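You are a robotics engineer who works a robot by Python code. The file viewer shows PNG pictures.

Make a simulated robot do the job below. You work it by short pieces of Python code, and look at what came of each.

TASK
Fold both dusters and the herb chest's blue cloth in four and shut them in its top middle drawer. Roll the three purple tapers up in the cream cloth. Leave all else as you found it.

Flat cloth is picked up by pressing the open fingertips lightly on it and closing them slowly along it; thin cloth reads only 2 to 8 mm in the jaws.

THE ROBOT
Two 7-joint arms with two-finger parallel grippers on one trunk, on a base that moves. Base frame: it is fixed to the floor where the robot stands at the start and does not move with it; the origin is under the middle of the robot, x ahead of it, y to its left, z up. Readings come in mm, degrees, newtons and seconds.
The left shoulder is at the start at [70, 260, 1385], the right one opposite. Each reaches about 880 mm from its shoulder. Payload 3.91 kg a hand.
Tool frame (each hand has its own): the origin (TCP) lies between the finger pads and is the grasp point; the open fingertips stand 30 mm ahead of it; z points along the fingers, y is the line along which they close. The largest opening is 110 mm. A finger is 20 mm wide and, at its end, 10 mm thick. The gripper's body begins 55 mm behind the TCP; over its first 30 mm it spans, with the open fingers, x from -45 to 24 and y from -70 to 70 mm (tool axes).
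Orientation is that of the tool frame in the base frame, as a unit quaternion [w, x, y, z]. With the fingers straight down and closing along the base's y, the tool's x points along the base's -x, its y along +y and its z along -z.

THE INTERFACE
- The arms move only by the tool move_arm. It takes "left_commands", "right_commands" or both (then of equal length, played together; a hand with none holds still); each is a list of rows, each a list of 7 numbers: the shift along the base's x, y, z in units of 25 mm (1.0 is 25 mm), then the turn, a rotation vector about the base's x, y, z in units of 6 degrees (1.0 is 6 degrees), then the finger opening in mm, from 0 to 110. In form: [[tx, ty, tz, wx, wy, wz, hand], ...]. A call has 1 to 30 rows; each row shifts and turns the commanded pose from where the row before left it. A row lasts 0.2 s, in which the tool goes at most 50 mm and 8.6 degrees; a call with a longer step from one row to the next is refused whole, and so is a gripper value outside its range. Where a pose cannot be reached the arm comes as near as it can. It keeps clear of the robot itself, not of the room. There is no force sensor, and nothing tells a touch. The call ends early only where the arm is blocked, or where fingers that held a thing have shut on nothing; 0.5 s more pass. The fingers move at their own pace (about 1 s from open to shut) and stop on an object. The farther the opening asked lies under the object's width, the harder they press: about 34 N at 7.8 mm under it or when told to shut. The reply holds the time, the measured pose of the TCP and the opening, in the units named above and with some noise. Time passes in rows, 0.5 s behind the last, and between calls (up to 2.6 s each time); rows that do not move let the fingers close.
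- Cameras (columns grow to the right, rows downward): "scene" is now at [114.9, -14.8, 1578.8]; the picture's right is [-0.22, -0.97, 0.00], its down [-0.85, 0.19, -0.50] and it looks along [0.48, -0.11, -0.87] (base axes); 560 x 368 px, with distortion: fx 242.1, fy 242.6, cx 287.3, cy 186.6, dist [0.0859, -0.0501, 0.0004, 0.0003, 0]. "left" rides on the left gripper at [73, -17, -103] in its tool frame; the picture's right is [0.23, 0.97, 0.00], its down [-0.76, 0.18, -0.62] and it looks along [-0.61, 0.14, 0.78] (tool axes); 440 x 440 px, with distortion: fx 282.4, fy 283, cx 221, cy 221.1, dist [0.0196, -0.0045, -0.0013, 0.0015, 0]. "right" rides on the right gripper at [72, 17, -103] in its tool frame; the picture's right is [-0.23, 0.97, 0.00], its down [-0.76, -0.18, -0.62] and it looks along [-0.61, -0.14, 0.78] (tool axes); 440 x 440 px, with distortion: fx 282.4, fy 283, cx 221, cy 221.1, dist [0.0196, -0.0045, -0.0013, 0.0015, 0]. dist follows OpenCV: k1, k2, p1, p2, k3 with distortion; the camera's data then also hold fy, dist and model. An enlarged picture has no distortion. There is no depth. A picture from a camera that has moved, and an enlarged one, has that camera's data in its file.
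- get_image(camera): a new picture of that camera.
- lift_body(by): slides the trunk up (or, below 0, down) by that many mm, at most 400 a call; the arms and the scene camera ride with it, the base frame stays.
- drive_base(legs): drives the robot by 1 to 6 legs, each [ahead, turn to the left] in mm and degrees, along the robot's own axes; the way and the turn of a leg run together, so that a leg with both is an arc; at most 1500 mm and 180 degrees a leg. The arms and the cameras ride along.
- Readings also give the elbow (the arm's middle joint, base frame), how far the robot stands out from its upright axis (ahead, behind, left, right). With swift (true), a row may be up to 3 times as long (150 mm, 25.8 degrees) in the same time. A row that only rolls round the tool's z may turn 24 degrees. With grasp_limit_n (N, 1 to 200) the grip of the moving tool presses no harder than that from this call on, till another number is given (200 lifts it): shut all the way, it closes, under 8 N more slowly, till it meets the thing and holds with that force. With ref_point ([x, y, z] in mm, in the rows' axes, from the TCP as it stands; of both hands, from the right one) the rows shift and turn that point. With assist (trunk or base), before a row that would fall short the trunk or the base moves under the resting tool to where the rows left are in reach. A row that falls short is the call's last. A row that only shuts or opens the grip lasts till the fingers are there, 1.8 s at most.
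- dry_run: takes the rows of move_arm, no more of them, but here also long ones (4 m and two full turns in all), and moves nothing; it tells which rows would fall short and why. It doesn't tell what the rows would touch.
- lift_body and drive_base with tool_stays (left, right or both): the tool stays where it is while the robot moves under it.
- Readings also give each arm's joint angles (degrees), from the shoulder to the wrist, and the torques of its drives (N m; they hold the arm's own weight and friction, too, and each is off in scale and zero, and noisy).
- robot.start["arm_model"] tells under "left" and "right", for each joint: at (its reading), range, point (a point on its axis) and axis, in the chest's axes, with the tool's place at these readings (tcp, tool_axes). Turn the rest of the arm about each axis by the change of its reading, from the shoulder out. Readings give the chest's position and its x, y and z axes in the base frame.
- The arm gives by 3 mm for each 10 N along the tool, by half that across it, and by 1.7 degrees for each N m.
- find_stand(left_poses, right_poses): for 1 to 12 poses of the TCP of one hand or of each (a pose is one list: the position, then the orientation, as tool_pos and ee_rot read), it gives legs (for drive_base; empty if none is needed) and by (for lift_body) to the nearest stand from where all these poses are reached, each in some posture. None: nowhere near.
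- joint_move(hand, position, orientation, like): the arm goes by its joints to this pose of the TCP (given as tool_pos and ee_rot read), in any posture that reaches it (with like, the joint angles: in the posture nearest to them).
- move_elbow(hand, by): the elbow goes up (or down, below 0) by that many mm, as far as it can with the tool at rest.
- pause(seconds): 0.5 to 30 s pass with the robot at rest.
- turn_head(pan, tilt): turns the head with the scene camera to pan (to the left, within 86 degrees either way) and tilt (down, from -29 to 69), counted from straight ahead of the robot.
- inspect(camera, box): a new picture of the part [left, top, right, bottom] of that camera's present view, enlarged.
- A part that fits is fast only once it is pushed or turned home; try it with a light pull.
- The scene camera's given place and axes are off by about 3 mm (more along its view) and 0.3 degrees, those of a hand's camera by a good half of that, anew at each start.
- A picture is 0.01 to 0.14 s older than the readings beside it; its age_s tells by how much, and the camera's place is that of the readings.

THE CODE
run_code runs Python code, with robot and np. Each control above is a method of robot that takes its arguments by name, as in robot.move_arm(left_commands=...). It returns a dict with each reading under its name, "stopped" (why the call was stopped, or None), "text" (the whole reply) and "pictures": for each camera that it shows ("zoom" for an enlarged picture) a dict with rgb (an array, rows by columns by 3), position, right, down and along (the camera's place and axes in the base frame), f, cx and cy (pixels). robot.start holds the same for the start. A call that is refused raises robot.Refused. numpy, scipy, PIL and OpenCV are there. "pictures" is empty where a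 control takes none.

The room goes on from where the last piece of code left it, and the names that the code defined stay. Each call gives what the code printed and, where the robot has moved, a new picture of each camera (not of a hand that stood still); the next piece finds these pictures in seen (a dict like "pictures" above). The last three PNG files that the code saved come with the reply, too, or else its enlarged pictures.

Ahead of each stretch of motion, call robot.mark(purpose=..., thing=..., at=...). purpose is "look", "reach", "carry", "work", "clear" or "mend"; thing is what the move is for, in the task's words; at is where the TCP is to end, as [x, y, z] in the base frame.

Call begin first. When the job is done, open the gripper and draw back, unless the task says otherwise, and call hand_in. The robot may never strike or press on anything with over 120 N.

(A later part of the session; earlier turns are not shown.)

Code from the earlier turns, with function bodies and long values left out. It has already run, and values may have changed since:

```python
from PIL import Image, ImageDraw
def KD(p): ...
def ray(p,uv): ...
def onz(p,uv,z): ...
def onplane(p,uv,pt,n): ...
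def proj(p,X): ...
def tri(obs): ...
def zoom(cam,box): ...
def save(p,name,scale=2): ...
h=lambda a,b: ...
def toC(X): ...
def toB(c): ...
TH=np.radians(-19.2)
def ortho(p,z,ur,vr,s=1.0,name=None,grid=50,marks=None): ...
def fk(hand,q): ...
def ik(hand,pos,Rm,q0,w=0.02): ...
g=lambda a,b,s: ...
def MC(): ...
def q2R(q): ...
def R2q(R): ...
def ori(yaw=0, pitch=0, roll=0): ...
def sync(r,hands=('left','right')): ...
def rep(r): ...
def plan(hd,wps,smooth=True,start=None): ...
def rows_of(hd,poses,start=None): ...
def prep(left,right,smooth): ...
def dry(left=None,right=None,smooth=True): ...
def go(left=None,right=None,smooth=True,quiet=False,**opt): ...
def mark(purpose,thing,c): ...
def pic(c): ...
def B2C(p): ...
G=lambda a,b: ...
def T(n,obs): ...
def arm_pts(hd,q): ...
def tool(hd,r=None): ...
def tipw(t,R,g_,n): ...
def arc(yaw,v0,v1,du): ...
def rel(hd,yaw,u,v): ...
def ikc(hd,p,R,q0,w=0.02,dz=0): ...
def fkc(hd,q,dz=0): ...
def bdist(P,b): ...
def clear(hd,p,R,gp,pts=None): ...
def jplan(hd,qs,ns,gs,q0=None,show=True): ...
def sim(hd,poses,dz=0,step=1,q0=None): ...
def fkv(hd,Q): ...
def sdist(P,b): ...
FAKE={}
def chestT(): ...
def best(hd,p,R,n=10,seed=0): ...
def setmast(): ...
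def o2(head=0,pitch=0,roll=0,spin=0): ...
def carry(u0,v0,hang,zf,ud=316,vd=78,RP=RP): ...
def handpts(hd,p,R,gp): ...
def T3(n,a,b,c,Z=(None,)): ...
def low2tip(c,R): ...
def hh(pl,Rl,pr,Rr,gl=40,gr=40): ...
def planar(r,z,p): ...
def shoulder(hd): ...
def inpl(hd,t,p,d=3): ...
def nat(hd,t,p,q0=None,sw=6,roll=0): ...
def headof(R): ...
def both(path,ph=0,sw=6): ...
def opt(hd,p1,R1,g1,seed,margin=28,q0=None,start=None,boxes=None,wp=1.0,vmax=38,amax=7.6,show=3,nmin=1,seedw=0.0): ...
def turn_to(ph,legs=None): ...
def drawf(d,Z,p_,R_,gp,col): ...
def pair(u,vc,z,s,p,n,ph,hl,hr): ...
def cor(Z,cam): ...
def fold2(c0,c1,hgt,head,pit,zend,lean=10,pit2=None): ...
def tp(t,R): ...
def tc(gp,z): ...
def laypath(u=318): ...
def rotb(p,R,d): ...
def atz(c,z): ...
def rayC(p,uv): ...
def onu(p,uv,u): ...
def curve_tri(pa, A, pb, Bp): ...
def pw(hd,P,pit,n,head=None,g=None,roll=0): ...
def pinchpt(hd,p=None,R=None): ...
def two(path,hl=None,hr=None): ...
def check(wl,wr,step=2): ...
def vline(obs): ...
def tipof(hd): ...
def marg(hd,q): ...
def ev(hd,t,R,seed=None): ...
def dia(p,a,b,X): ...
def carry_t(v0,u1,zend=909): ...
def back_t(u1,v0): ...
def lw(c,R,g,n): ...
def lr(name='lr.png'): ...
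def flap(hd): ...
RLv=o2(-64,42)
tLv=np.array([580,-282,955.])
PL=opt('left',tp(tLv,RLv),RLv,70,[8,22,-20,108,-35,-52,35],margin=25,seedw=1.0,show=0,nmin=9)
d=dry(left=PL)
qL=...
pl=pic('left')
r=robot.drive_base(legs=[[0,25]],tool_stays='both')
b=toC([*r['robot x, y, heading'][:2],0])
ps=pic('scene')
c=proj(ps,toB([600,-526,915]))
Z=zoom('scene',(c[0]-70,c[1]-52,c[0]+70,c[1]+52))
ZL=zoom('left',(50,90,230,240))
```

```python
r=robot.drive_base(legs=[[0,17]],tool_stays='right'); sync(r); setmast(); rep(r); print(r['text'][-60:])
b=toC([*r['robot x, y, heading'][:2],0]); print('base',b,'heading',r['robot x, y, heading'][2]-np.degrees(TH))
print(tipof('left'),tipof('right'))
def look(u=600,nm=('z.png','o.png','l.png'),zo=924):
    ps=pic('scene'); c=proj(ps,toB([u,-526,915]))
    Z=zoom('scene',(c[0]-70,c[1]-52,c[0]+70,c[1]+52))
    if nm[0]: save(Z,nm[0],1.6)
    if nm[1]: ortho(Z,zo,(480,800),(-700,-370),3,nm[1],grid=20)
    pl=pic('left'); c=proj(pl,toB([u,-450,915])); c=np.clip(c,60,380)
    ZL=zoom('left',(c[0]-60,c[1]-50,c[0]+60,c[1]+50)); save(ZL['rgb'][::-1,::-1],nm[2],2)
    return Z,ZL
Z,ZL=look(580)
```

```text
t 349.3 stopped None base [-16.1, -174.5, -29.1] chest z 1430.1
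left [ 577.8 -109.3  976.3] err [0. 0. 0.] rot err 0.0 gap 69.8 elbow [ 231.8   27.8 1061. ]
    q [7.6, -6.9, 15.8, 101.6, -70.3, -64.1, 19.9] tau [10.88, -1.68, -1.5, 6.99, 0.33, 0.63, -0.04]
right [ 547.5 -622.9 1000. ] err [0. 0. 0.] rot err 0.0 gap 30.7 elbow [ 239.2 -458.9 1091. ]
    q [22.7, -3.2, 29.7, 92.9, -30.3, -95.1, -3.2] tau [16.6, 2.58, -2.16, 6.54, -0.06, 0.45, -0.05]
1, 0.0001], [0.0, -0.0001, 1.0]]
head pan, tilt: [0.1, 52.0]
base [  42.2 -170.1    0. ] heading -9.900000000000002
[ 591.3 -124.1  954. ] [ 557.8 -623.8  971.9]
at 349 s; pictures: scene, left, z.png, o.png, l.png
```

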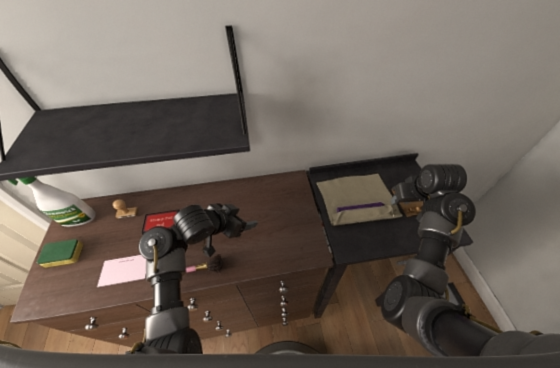

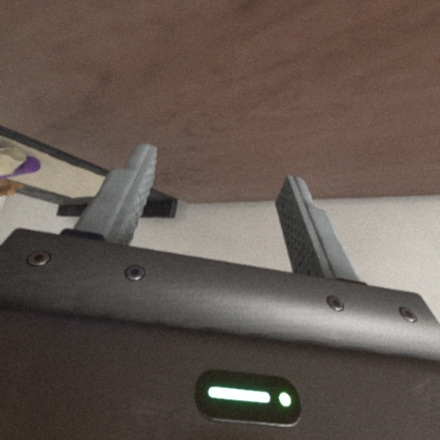

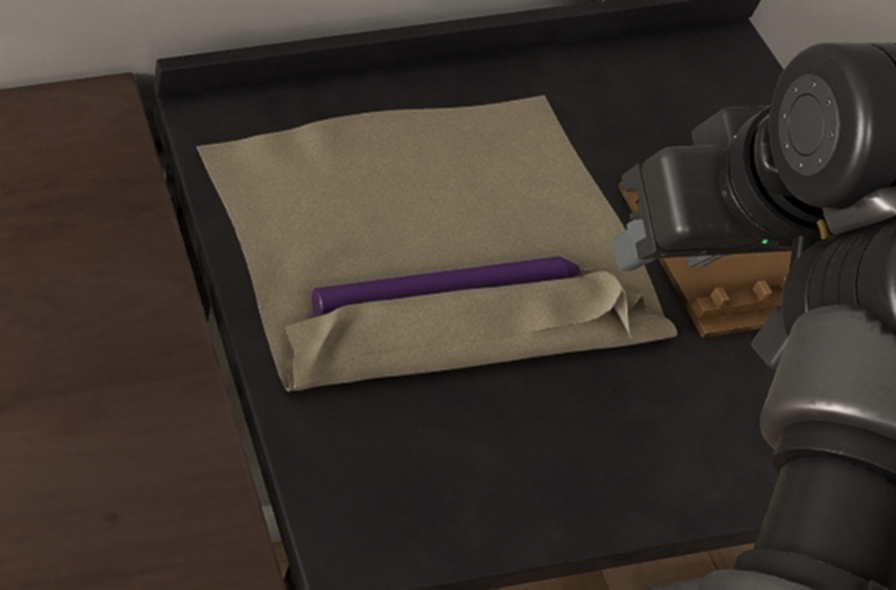

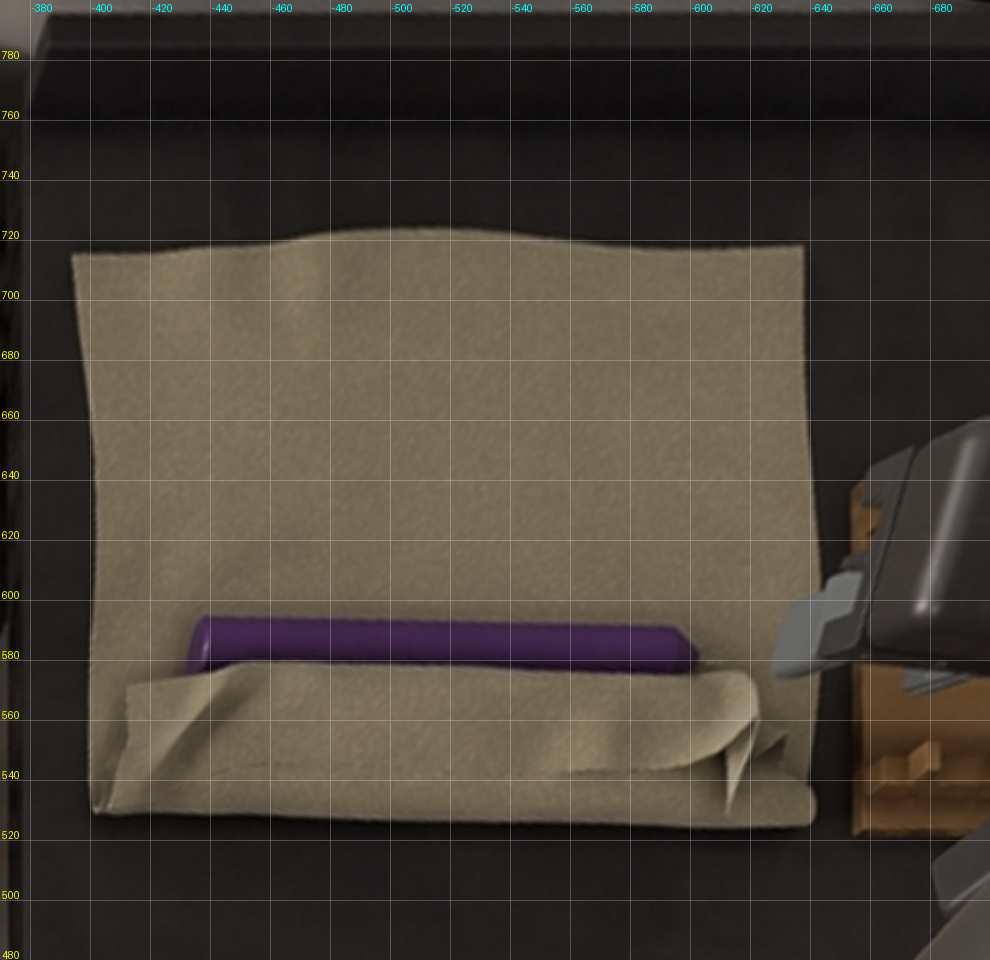

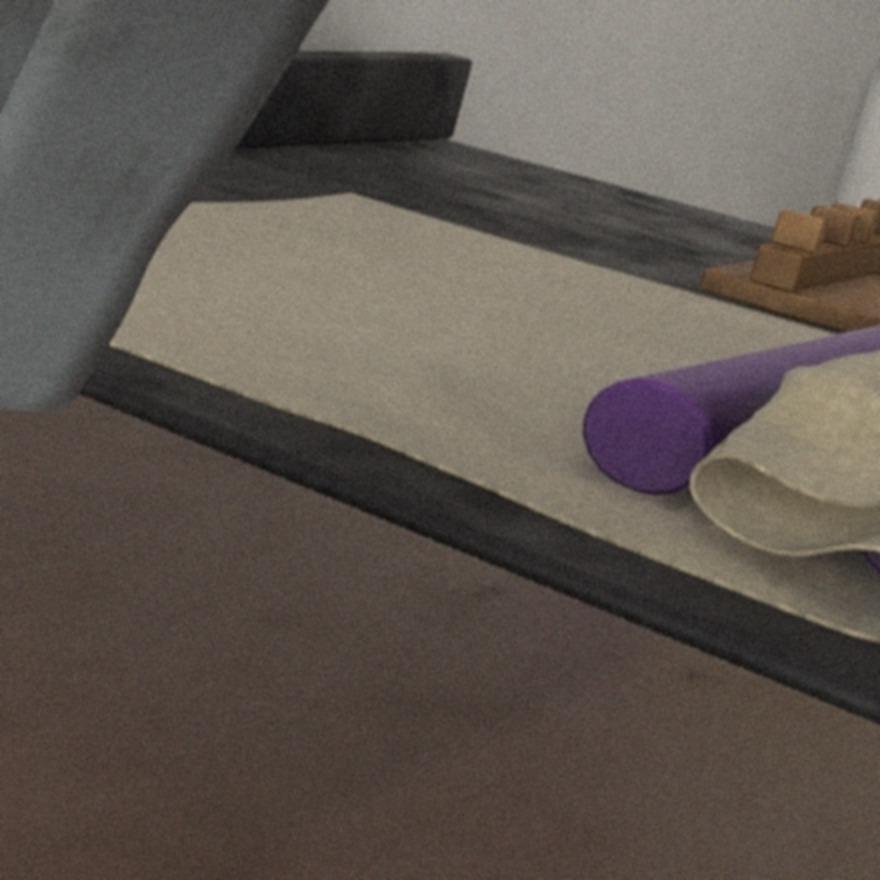

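```python
def RS(p): return o2(-1.2,p)
def sv(u): return -520-0.021*(u-535)
w1=[tipw((545,-565,968),o2(-3,15),65,3),tipw((531,-523,942),RS(10),90,3),tipw((533.5,sv(534),925),RS(10),90,2),tipw((534.5,sv(535),920.3),RS(10),90,1)]
w2=[tipw((585,sv(585),920.3),RS(9),90,8)]
sim('right',plan('right',w1+w2),step=2); d=dry(right=w1+w2)
d=dry(right=w1+w2+[tipw((660,sv(660),920.3),RS(8),90,4),tipw((710,sv(710),920.3),RS(10),90,3),tipw((750,sv(750),922),RS(17),90,3)])
```

```text
1 [ 544.2 -601.5  999.6] q [ 21.7  -4.1  27.   94.4 -30.2 -97.2  -1.6] e0 elb [ 234.7 -450.6 1088.7] roll 33
3 [ 537.2 -564.6  997. ] q [  20.2   -5.7   22.4   96.1  -30.3 -101.1    1.2] e0 elb [ 228.8 -437.1 1085.6] roll 30
5 [ 528.  -531.3  981.5] q [  18.    -6.2   17.4   96.   -30.3 -102.4    5. ] e0 elb [ 217.4 -429.  1080.5] roll 15
7 [ 526.8 -520.7  962.4] q [  17.2   -5.2   14.6   93.1  -30.1 -100.6    7.1] e0 elb [ 212.1 -433.4 1078.3] roll 0
9 [ 529.3 -519.9  949.8] q [ 16.9  -4.   13.2  90.7 -29.8 -98.1   8.3] e0 elb [ 209.7 -439.7 1077.4] roll 0
11 [ 534.7 -520.   949.8] q [ 17.8  -3.7  12.6  89.4 -29.6 -97.9   8.7] e0 elb [ 214.7 -442.6 1079.4] roll 0
13 [ 545.1 -520.2  949.9] q [ 19.4  -3.1  11.6  87.  -29.1 -97.3   9.3] e0 elb [ 223.6 -447.8 1083.4] roll 0
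15 [ 560.3 -520.5  949.9] q [ 21.7  -2.2  10.2  83.3 -28.4 -96.2  10.2] e0 elb [ 236.6 -455.  1089.8] roll 0
17 [ 580.3 -521.   949.9] q [ 24.8  -1.2   8.3  78.2 -27.4 -94.4  11. ] e0 elb [ 253.8 -463.9 1099.5] roll 0
right_commands 17 max step 21.6 mm 2.0 deg
right hand would fall short: row 5, 6 (row 5: the arm would meet the robot's body; short by 19.0 mm and 2.0 degrees; another posture of the arm reaches the last pose; with assist the robot looks for a place from which the rows are in reach)
right_commands 27 max step 21.7 mm 2.3 deg
right hand would fall short: row 5, 6 (row 5: the arm would meet the robot's body; short by 19.0 mm and 2.0 degrees; another posture of the arm reaches the last pose; with assist the robot looks for a place from which the rows are in reach)
at 349 s; pictures: scene
```

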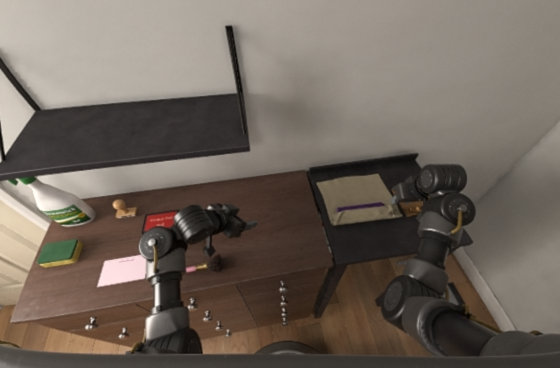

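```python
w1=[tipw((548,-565,964),o2(-3,18),65,3),tipw((533,-523,940),RS(14),90,3),tipw((534,sv(534),925),RS(11.5),90,2),tipw((534.7,sv(535),920.3),RS(10),90,1)]
sim('right',plan('right',w1+w2),step=2); d=dry(right=w1+w2)
d2=dry(right=w1+w2+[tipw((660,sv(660),920.3),RS(8),90,4),tipw((710,sv(710),920.3),RS(10),90,3),tipw((750,sv(750),922),RS(17),90,3)])
if 'every' in d['text']:
    mark('reach','cream cloth over the tapers',w1[-1][0])
    r=go(right=w1)
    pr=pic('right'); save(pr['rgb'][::-1,::-1],'r.png',2)
    Z,ZL=look(580,('z.png',None,'l.png'))
```

```text
1 [ 545.  -601.5  998.9] q [ 21.3  -4.3  27.2  94.6 -30.3 -96.   -1.7] e0 elb [ 232.8 -449.3 1087.7] roll 32
3 [ 538.7 -564.5  992.5] q [ 18.8  -5.8  22.7  96.9 -30.5 -97.3   1. ] e0 elb [ 220.5 -434.7 1081.8] roll 26
5 [ 528.3 -531.2  977.7] q [ 16.1  -6.2  17.6  97.5 -30.3 -98.2   4.6] e0 elb [ 205.9 -426.8 1076. ] roll 11
7 [ 526.6 -520.7  961.2] q [ 15.7  -5.2  14.7  94.6 -30.  -97.9   6.8] e0 elb [ 203.4 -431.8 1074.9] roll 0
9 [ 529.5 -519.9  949.8] q [ 16.9  -4.   13.   90.7 -29.4 -98.1   8. ] e0 elb [ 209.6 -439.9 1077.3] roll 0
11 [ 535.7 -520.   949.8] q [ 17.9  -3.6  12.4  89.2 -29.1 -97.8   8.4] e0 elb [ 215.2 -443.2 1079.7] roll 0
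13 [ 546.3 -520.3  949.9] q [ 19.5  -3.   11.4  86.7 -28.6 -97.2   9.1] e0 elb [ 224.3 -448.4 1083.8] roll 0
15 [ 561.1 -520.6  949.9] q [ 21.7  -2.2  10.   83.1 -28.  -96.1   9.9] e0 elb [ 237.  -455.3 1090.1] roll 0
17 [ 580.3 -521.   949.9] q [ 24.8  -1.2   8.2  78.2 -27.  -94.4  10.7] e0 elb [ 253.6 -463.8 1099.4] roll 0
right_commands 17 max step 21.6 mm 1.5 deg
every row is in reach
right_commands 27 max step 21.7 mm 2.3 deg
every row is in reach
t 351.6 stopped None base [-16.1, -174.5, -29.1] chest z 1430.1
left [ 577.9 -109.4  976.4] err [ 0.2 -0.2  0.1] rot err 0.0 gap 69.8 elbow [ 231.8   27.8 1061. ]
    q [7.6, -6.9, 15.8, 101.7, -70.3, -64.0, 20.0] tau [10.57, -2.2, -1.4, 6.96, 0.34, 0.54, -0.03]
right [ 529.3 -520.1  949.8] err [-0.2 -0.2 -0. ] rot err 0.1 gap 90.5 elbow [ 209.2 -439.6 1077. ]
    q [16.8, -4.0, 12.8, 90.9, -28.5, -98.1, 7.3] tau [15.28, -0.57, -1.0, 6.46, 0.0, 0.21, -0.08]
at 352 s; pictures: scene, right, r.png, z.png, l.png
```

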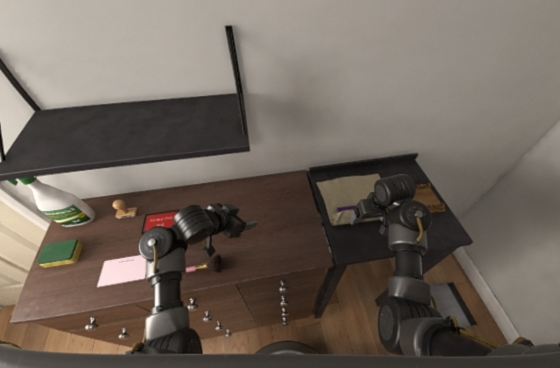

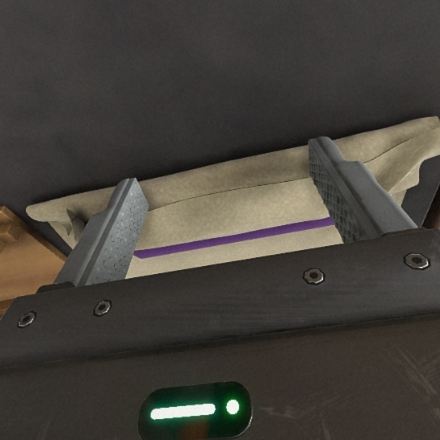

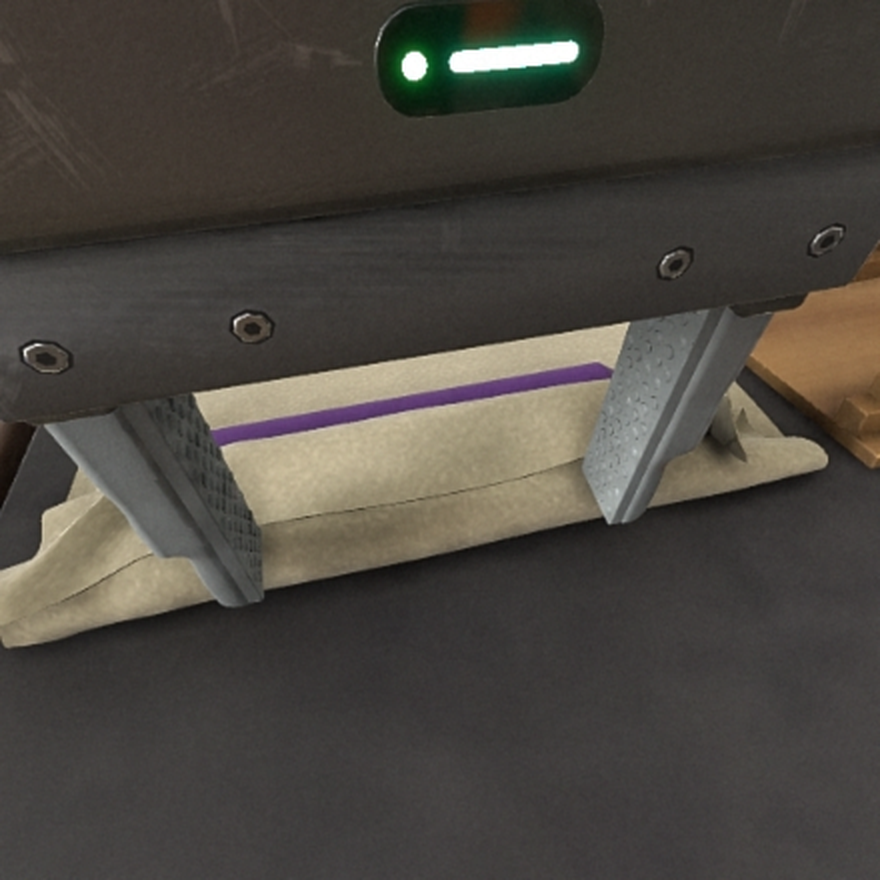

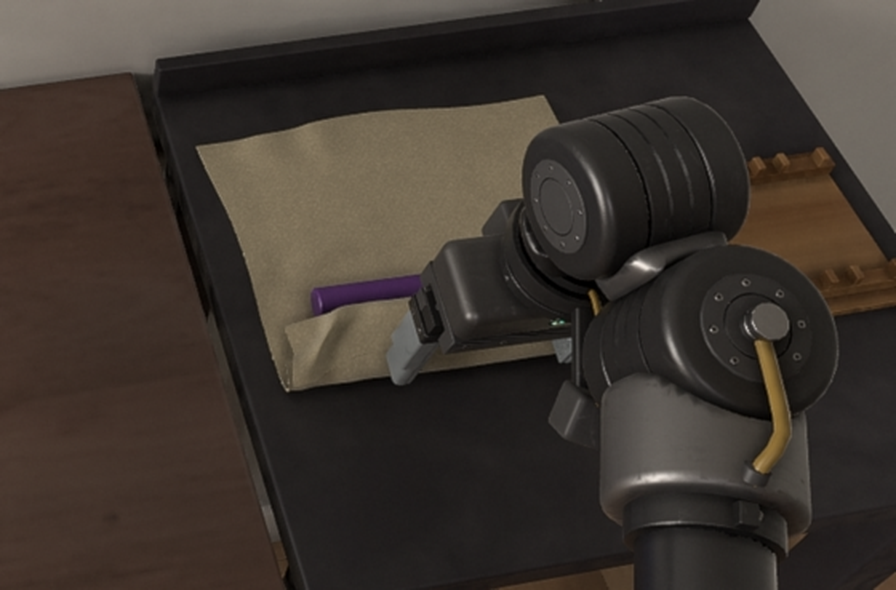

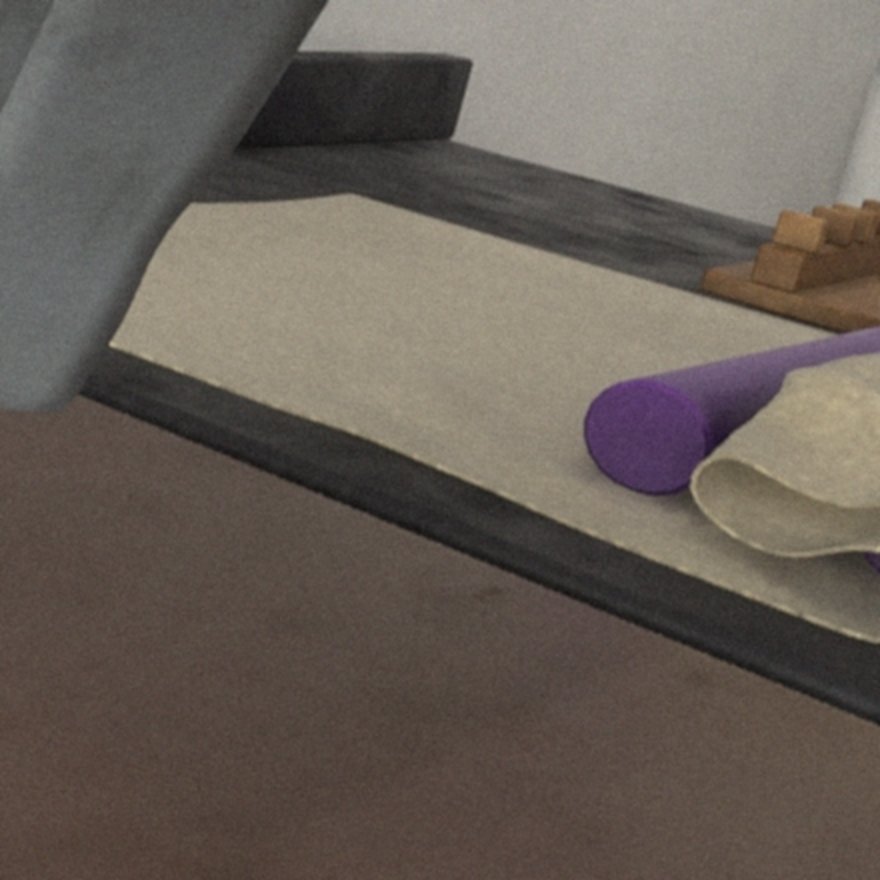

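```python
w2=[tipw((538,sv(538),918.8),RS(10),90,1),tipw((552,sv(552),919.8),RS(9.5),90,3),tipw((585,sv(585),920.3),RS(9),90,6)]
mark('work','roll of cream cloth',w2[-1][0])
r=go(right=w2)
pr=pic('right'); save(pr['rgb'][::-1,::-1],'r.png',2)
Z,ZL=look(600,('z.png',None,'l.png'))
```

```text
t 354.0 stopped None base [-16.1, -174.5, -29.1] chest z 1430.1
left [ 577.6 -108.9  976.4] err [-0.1  0.4  0.1] rot err 0.0 gap 69.8 elbow [ 231.8   27.8 1061. ]
    q [7.6, -6.9, 15.8, 101.7, -70.2, -64.0, 19.9] tau [10.6, -2.13, -1.39, 6.88, 0.29, 0.55, 0.0]
right [ 580.2 -521.3  952.3] err [-0.1 -0.3  2.4] rot err 0.1 gap 90.5 elbow [ 253.2 -462.5 1099. ]
    q [24.7, -1.4, 8.4, 78.7, -26.0, -94.8, 9.6] tau [14.52, -0.32, -0.21, 5.08, -0.07, 0.11, -0.05]
at 355 s; pictures: scene, right, r.png, z.png, l.png
```

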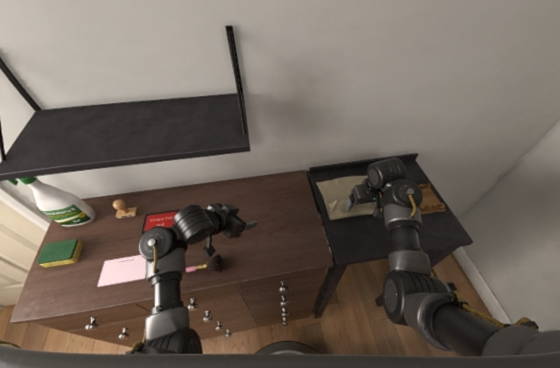

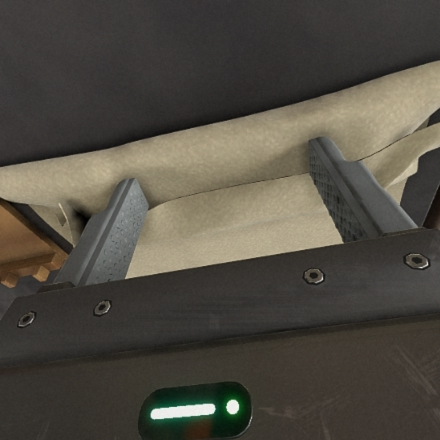

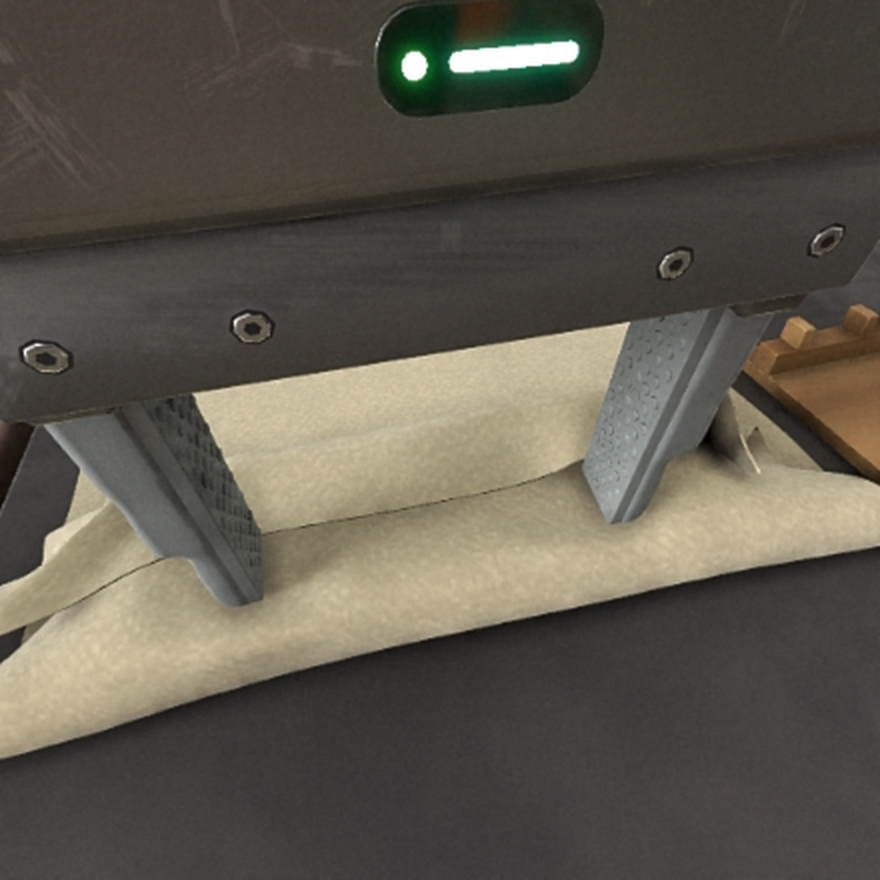

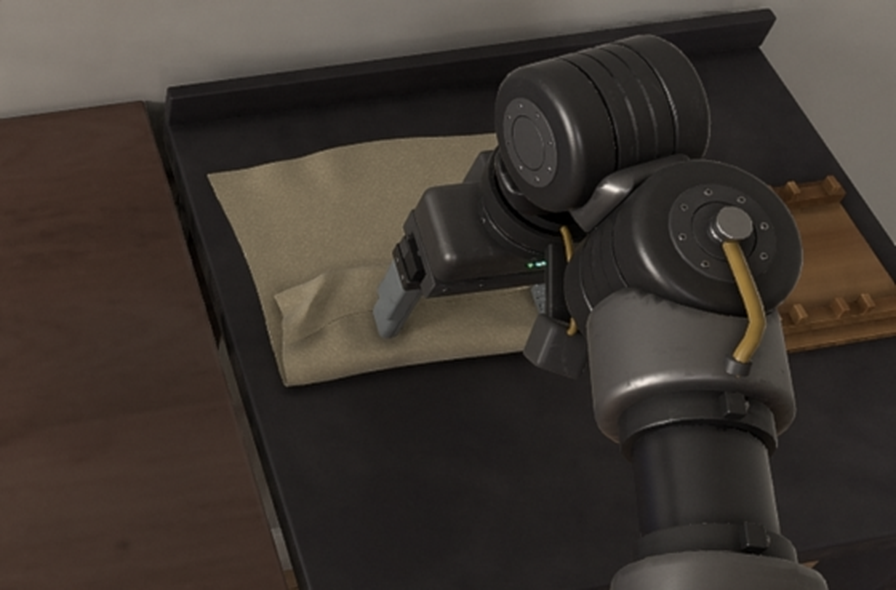

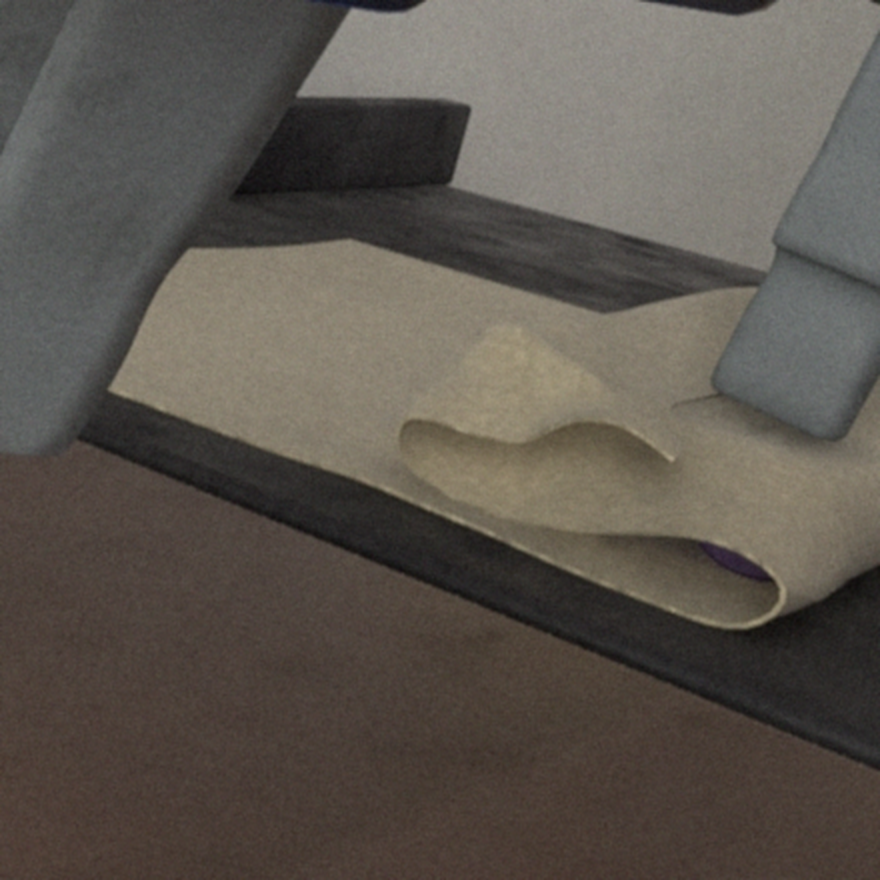

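```python
w2=[tipw((625,sv(625),920.3),RS(8),90,7)]
mark('work','roll of cream cloth',w2[-1][0])
r=go(right=w2)
pr=pic('right'); save(pr['rgb'][::-1,::-1],'r.png',2)
Z,ZL=look(615,('z.png',None,'l.png'))
```

```text
t 356.4 stopped None base [-16.1, -174.5, -29.1] chest z 1430.1
left [ 577.6 -108.9  976.5] err [-0.1  0.4  0.2] rot err 0.0 gap 69.8 elbow [ 231.8   27.8 1061. ]
    q [7.6, -6.9, 15.8, 101.7, -70.3, -64.0, 19.9] tau [10.56, -2.05, -1.44, 6.88, 0.3, 0.54, -0.01]
right [ 620.3 -521.9  952.2] err [-0.5 -0.1  2.2] rot err 0.1 gap 90.5 elbow [ 290.4 -478.1 1125. ]
    q [31.8, 0.3, 4.4, 66.8, -23.4, -90.7, 10.7] tau [16.4, 0.12, -0.21, 5.02, -0.05, 0.12, -0.05]
at 357 s; pictures: scene, right, r.png, z.png, l.png
```

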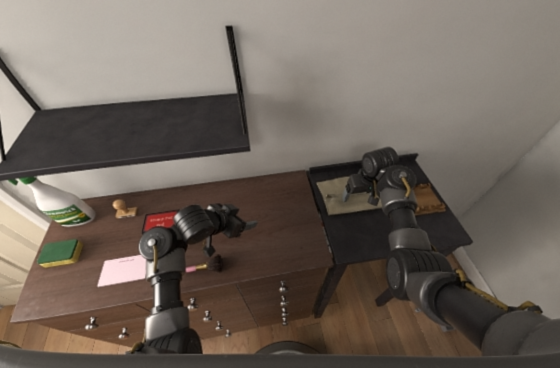

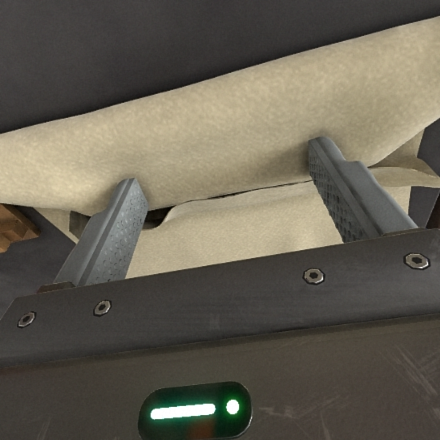

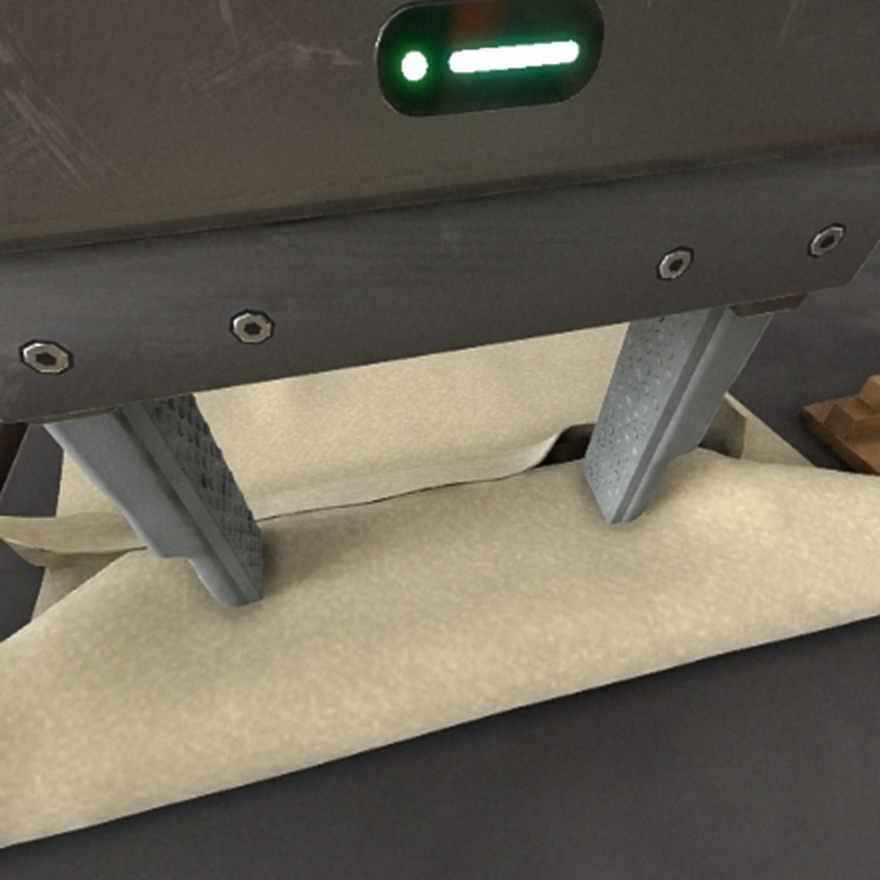

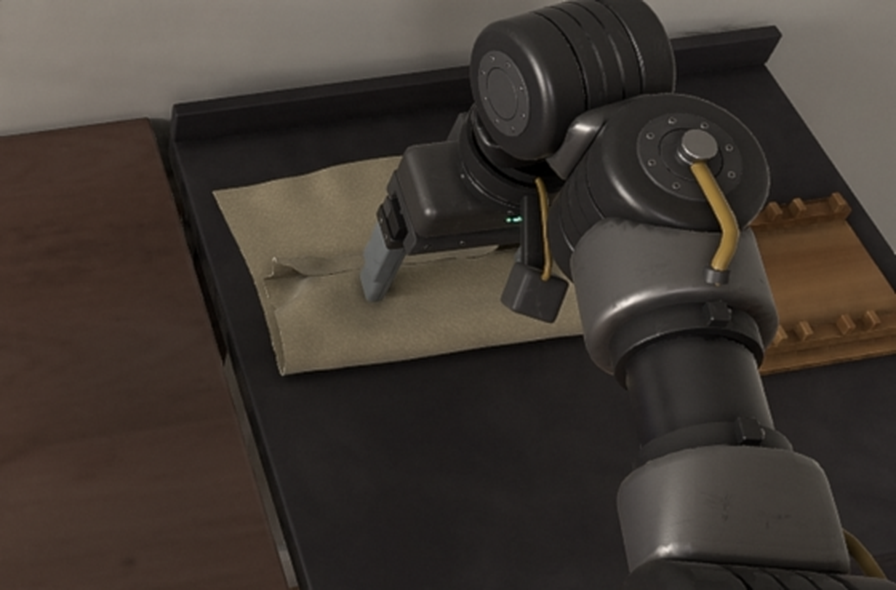

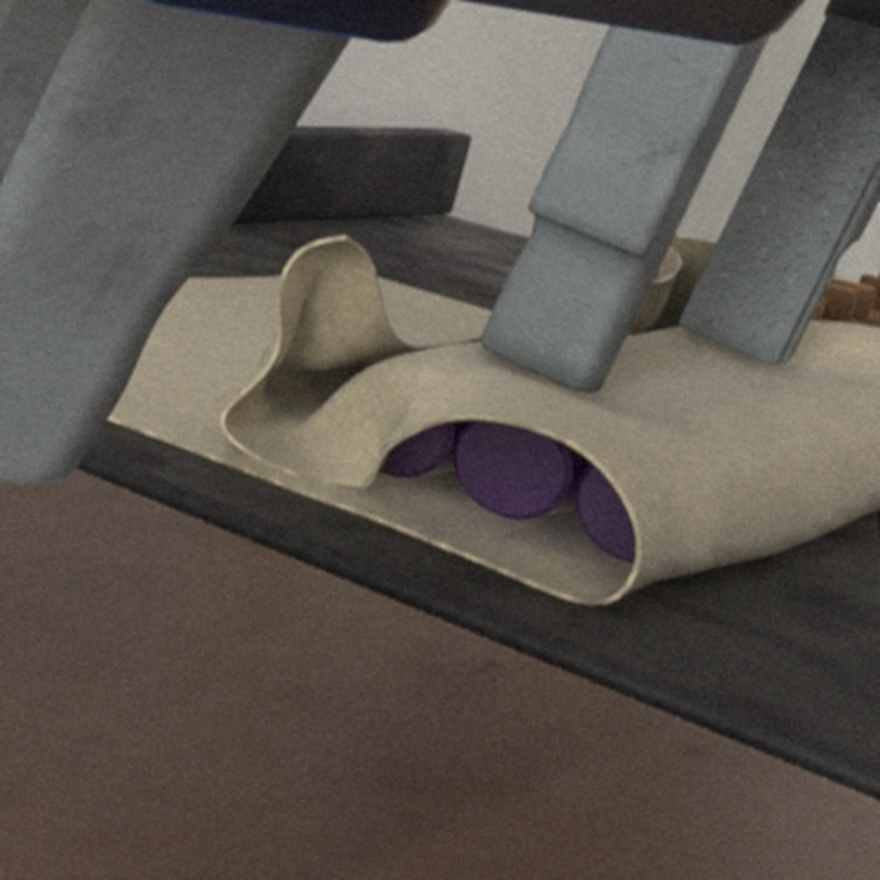

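```python
w2=[tipw((644,sv(644),920.5),RS(8),90,4)]
mark('work','roll of cream cloth',w2[-1][0])
r=go(right=w2)
pr=pic('right'); save(pr['rgb'][::-1,::-1],'r.png',2)
Z,ZL=look(630,('z.png',None,'l.png'))
```

```text
t 358.3 stopped None base [-16.1, -174.5, -29.1] chest z 1430.0
left [ 577.9 -109.2  976.4] err [0.1 0.  0.1] rot err 0.0 gap 69.8 elbow [ 231.8   27.8 1061. ]
    q [7.6, -6.9, 15.8, 101.7, -70.3, -64.1, 20.0] tau [10.57, -2.18, -1.35, 6.9, 0.26, 0.54, -0.01]
right [ 639.7 -522.4  950.9] err [-0.1 -0.2  0.7] rot err 0.1 gap 89.6 elbow [ 308.2 -483.6 1139. ]
    q [35.2, 0.9, 2.4, 60.6, -22.0, -87.6, 10.8] tau [20.27, 0.12, -0.46, 6.24, 0.05, 0.31, -0.06]
at 358 s; pictures: scene, right, r.png, z.png, l.png
```

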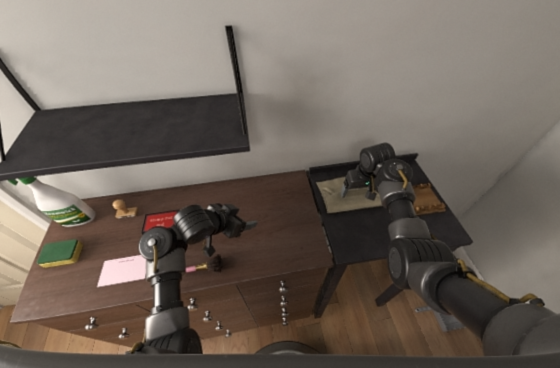

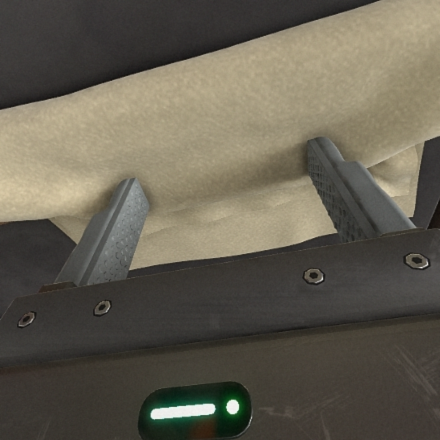

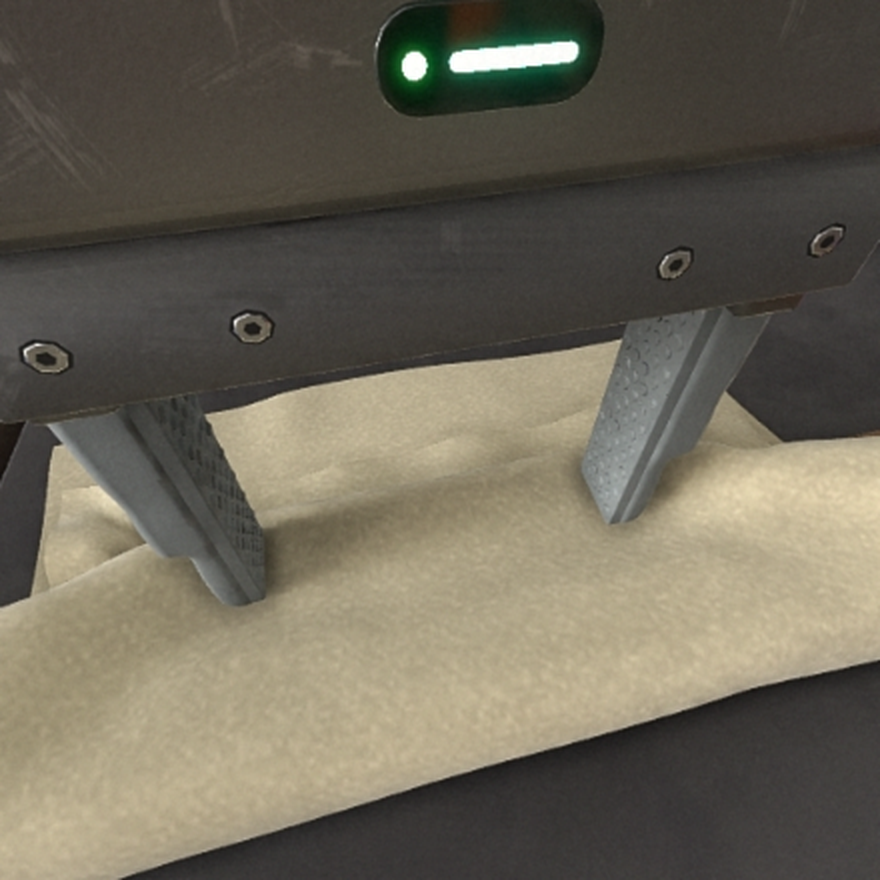

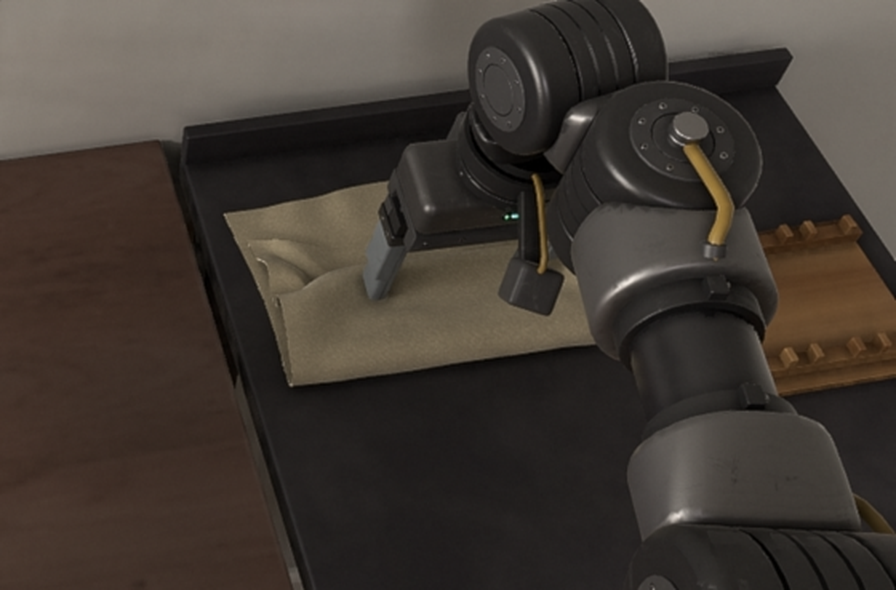

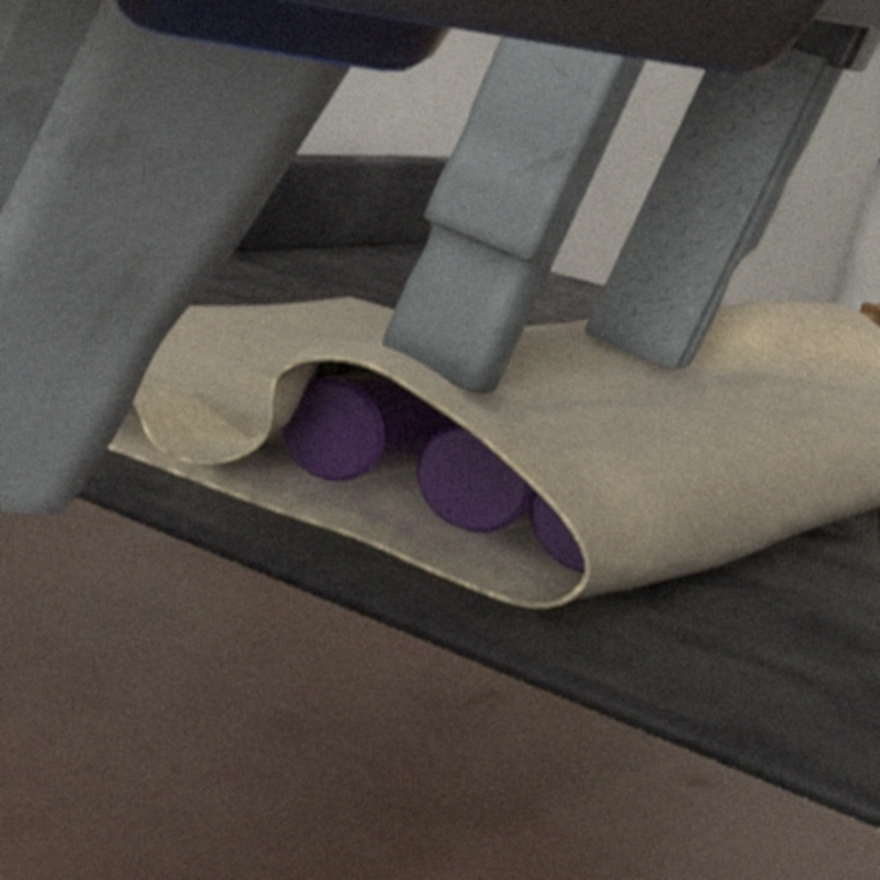

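```python
w2=[tipw((636,sv(636),919.3),RS(8),90,2),tipw((620,sv(620),920),RS(8),90,2),tipw((572,sv(572),920.3),RS(9),90,6)]
d=dry(right=w2); assert 'every' in d['text']
mark('mend','folded hem of the cream cloth',w2[-1][0])
r=go(right=w2)
pr=pic('right'); save(pr['rgb'][::-1,::-1],'r.png',2)
Z,ZL=look(615,('z.png',None,'l.png'))
```

```text
right_commands 10 max step 8.7 mm 0.2 deg
every row is in reach
t 360.8 stopped None base [-16.1, -174.5, -29.1] chest z 1430.1
left [ 577.5 -109.1  976.6] err [-0.3  0.2  0.3] rot err 0.0 gap 69.8 elbow [ 231.8   27.8 1061. ]
    q [7.6, -6.9, 15.8, 101.7, -70.3, -64.0, 20.0] tau [10.19, -2.26, -1.43, 7.17, 0.34, 0.52, -0.02]
right [ 566.6 -521.4  952.1] err [-0.7 -0.7  2.2] rot err 0.3 gap 89.6 elbow [ 243.  -457.5 1093. ]
    q [22.8, -1.9, 9.1, 81.8, -25.8, -96.3, 8.7] tau [14.97, -0.31, -1.23, 4.91, 0.0, 0.09, -0.02]
at 361 s; pictures: scene, right, r.png, z.png, l.png
```

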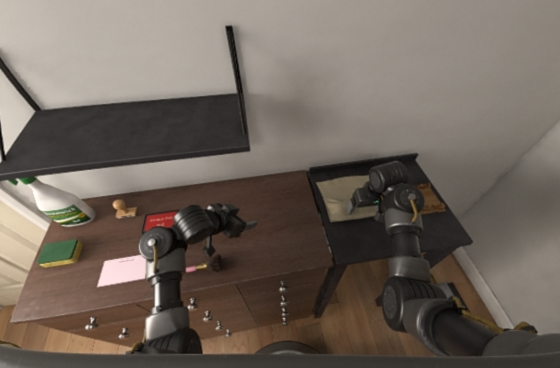

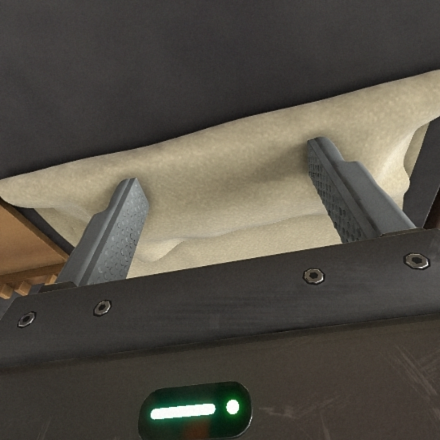

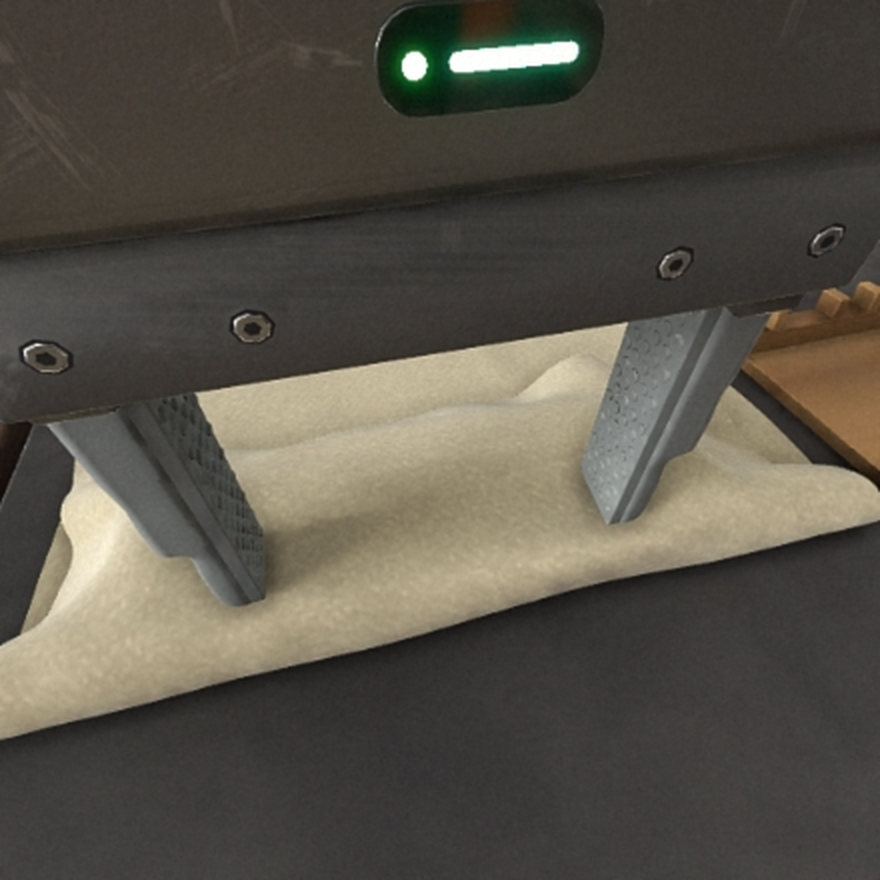

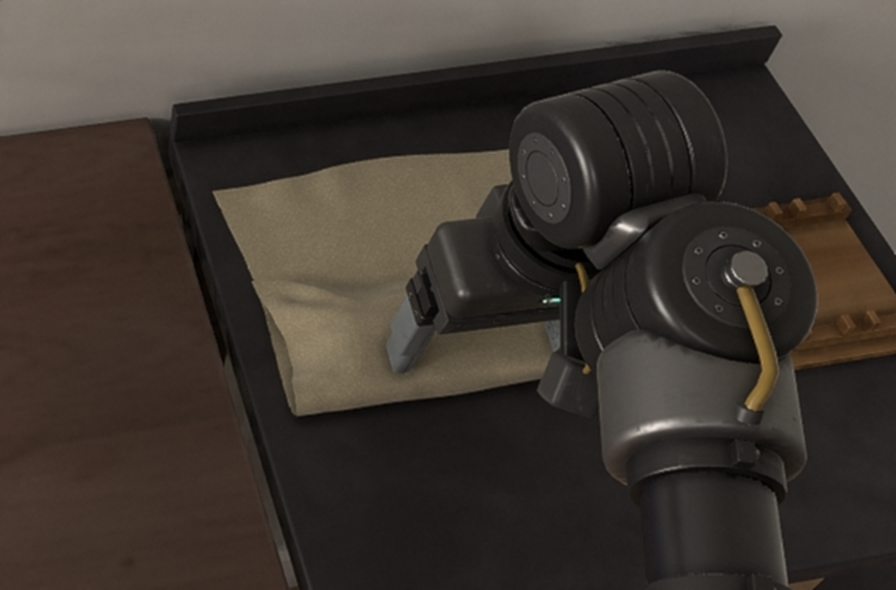

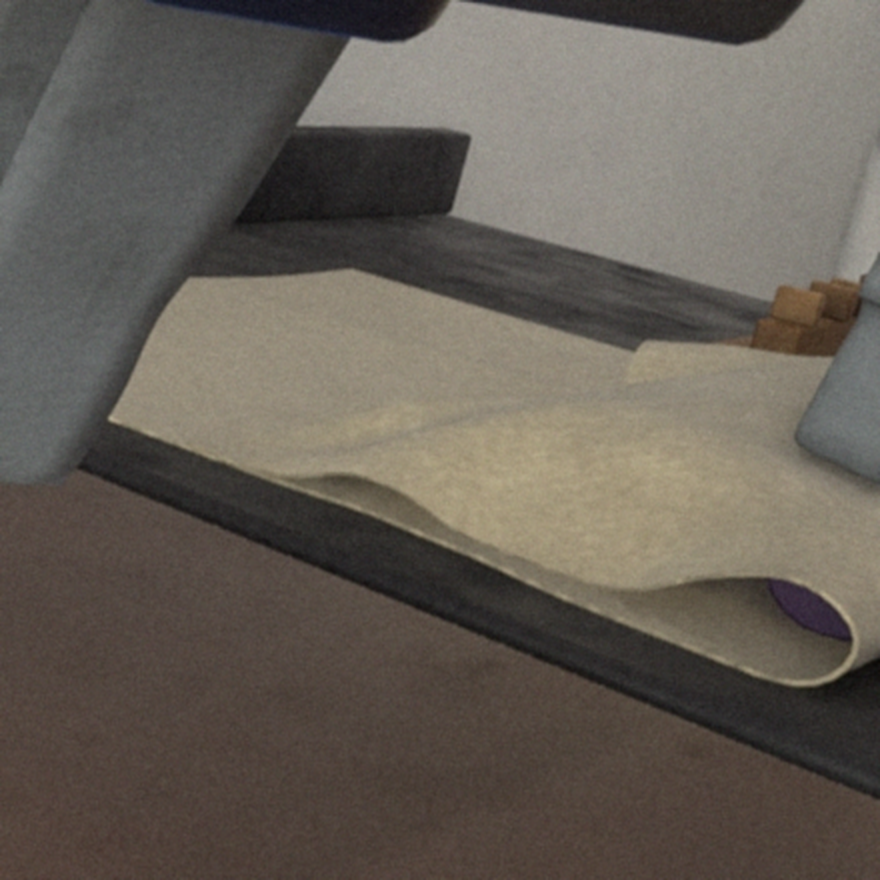

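```python
def enh(name,lo=None,hi=None):
    I=np.array(Image.open(name).convert('RGB')).astype(float); g=I.mean(2); m=g>0.6*np.percentile(g,90)
    lo=lo or np.percentile(g[m],3); hi=hi or np.percentile(g[m],99.7)
    Image.fromarray(np.clip((I-lo*0.9)/(hi-lo*0.9)*235,0,255).astype(np.uint8)).save(name)
ZR=zoom('right',(0,60,440,300))
ortho(cor(pr,'right'),920,(530,690),(-660,-390),3.5,'o2.png',grid=10); enh('o2.png')
ortho(Z,905,(520,760),(-560,-380),4,'o.png',grid=20); enh('o.png')
```

```text
at 361 s; pictures: o2.png, o.png
```

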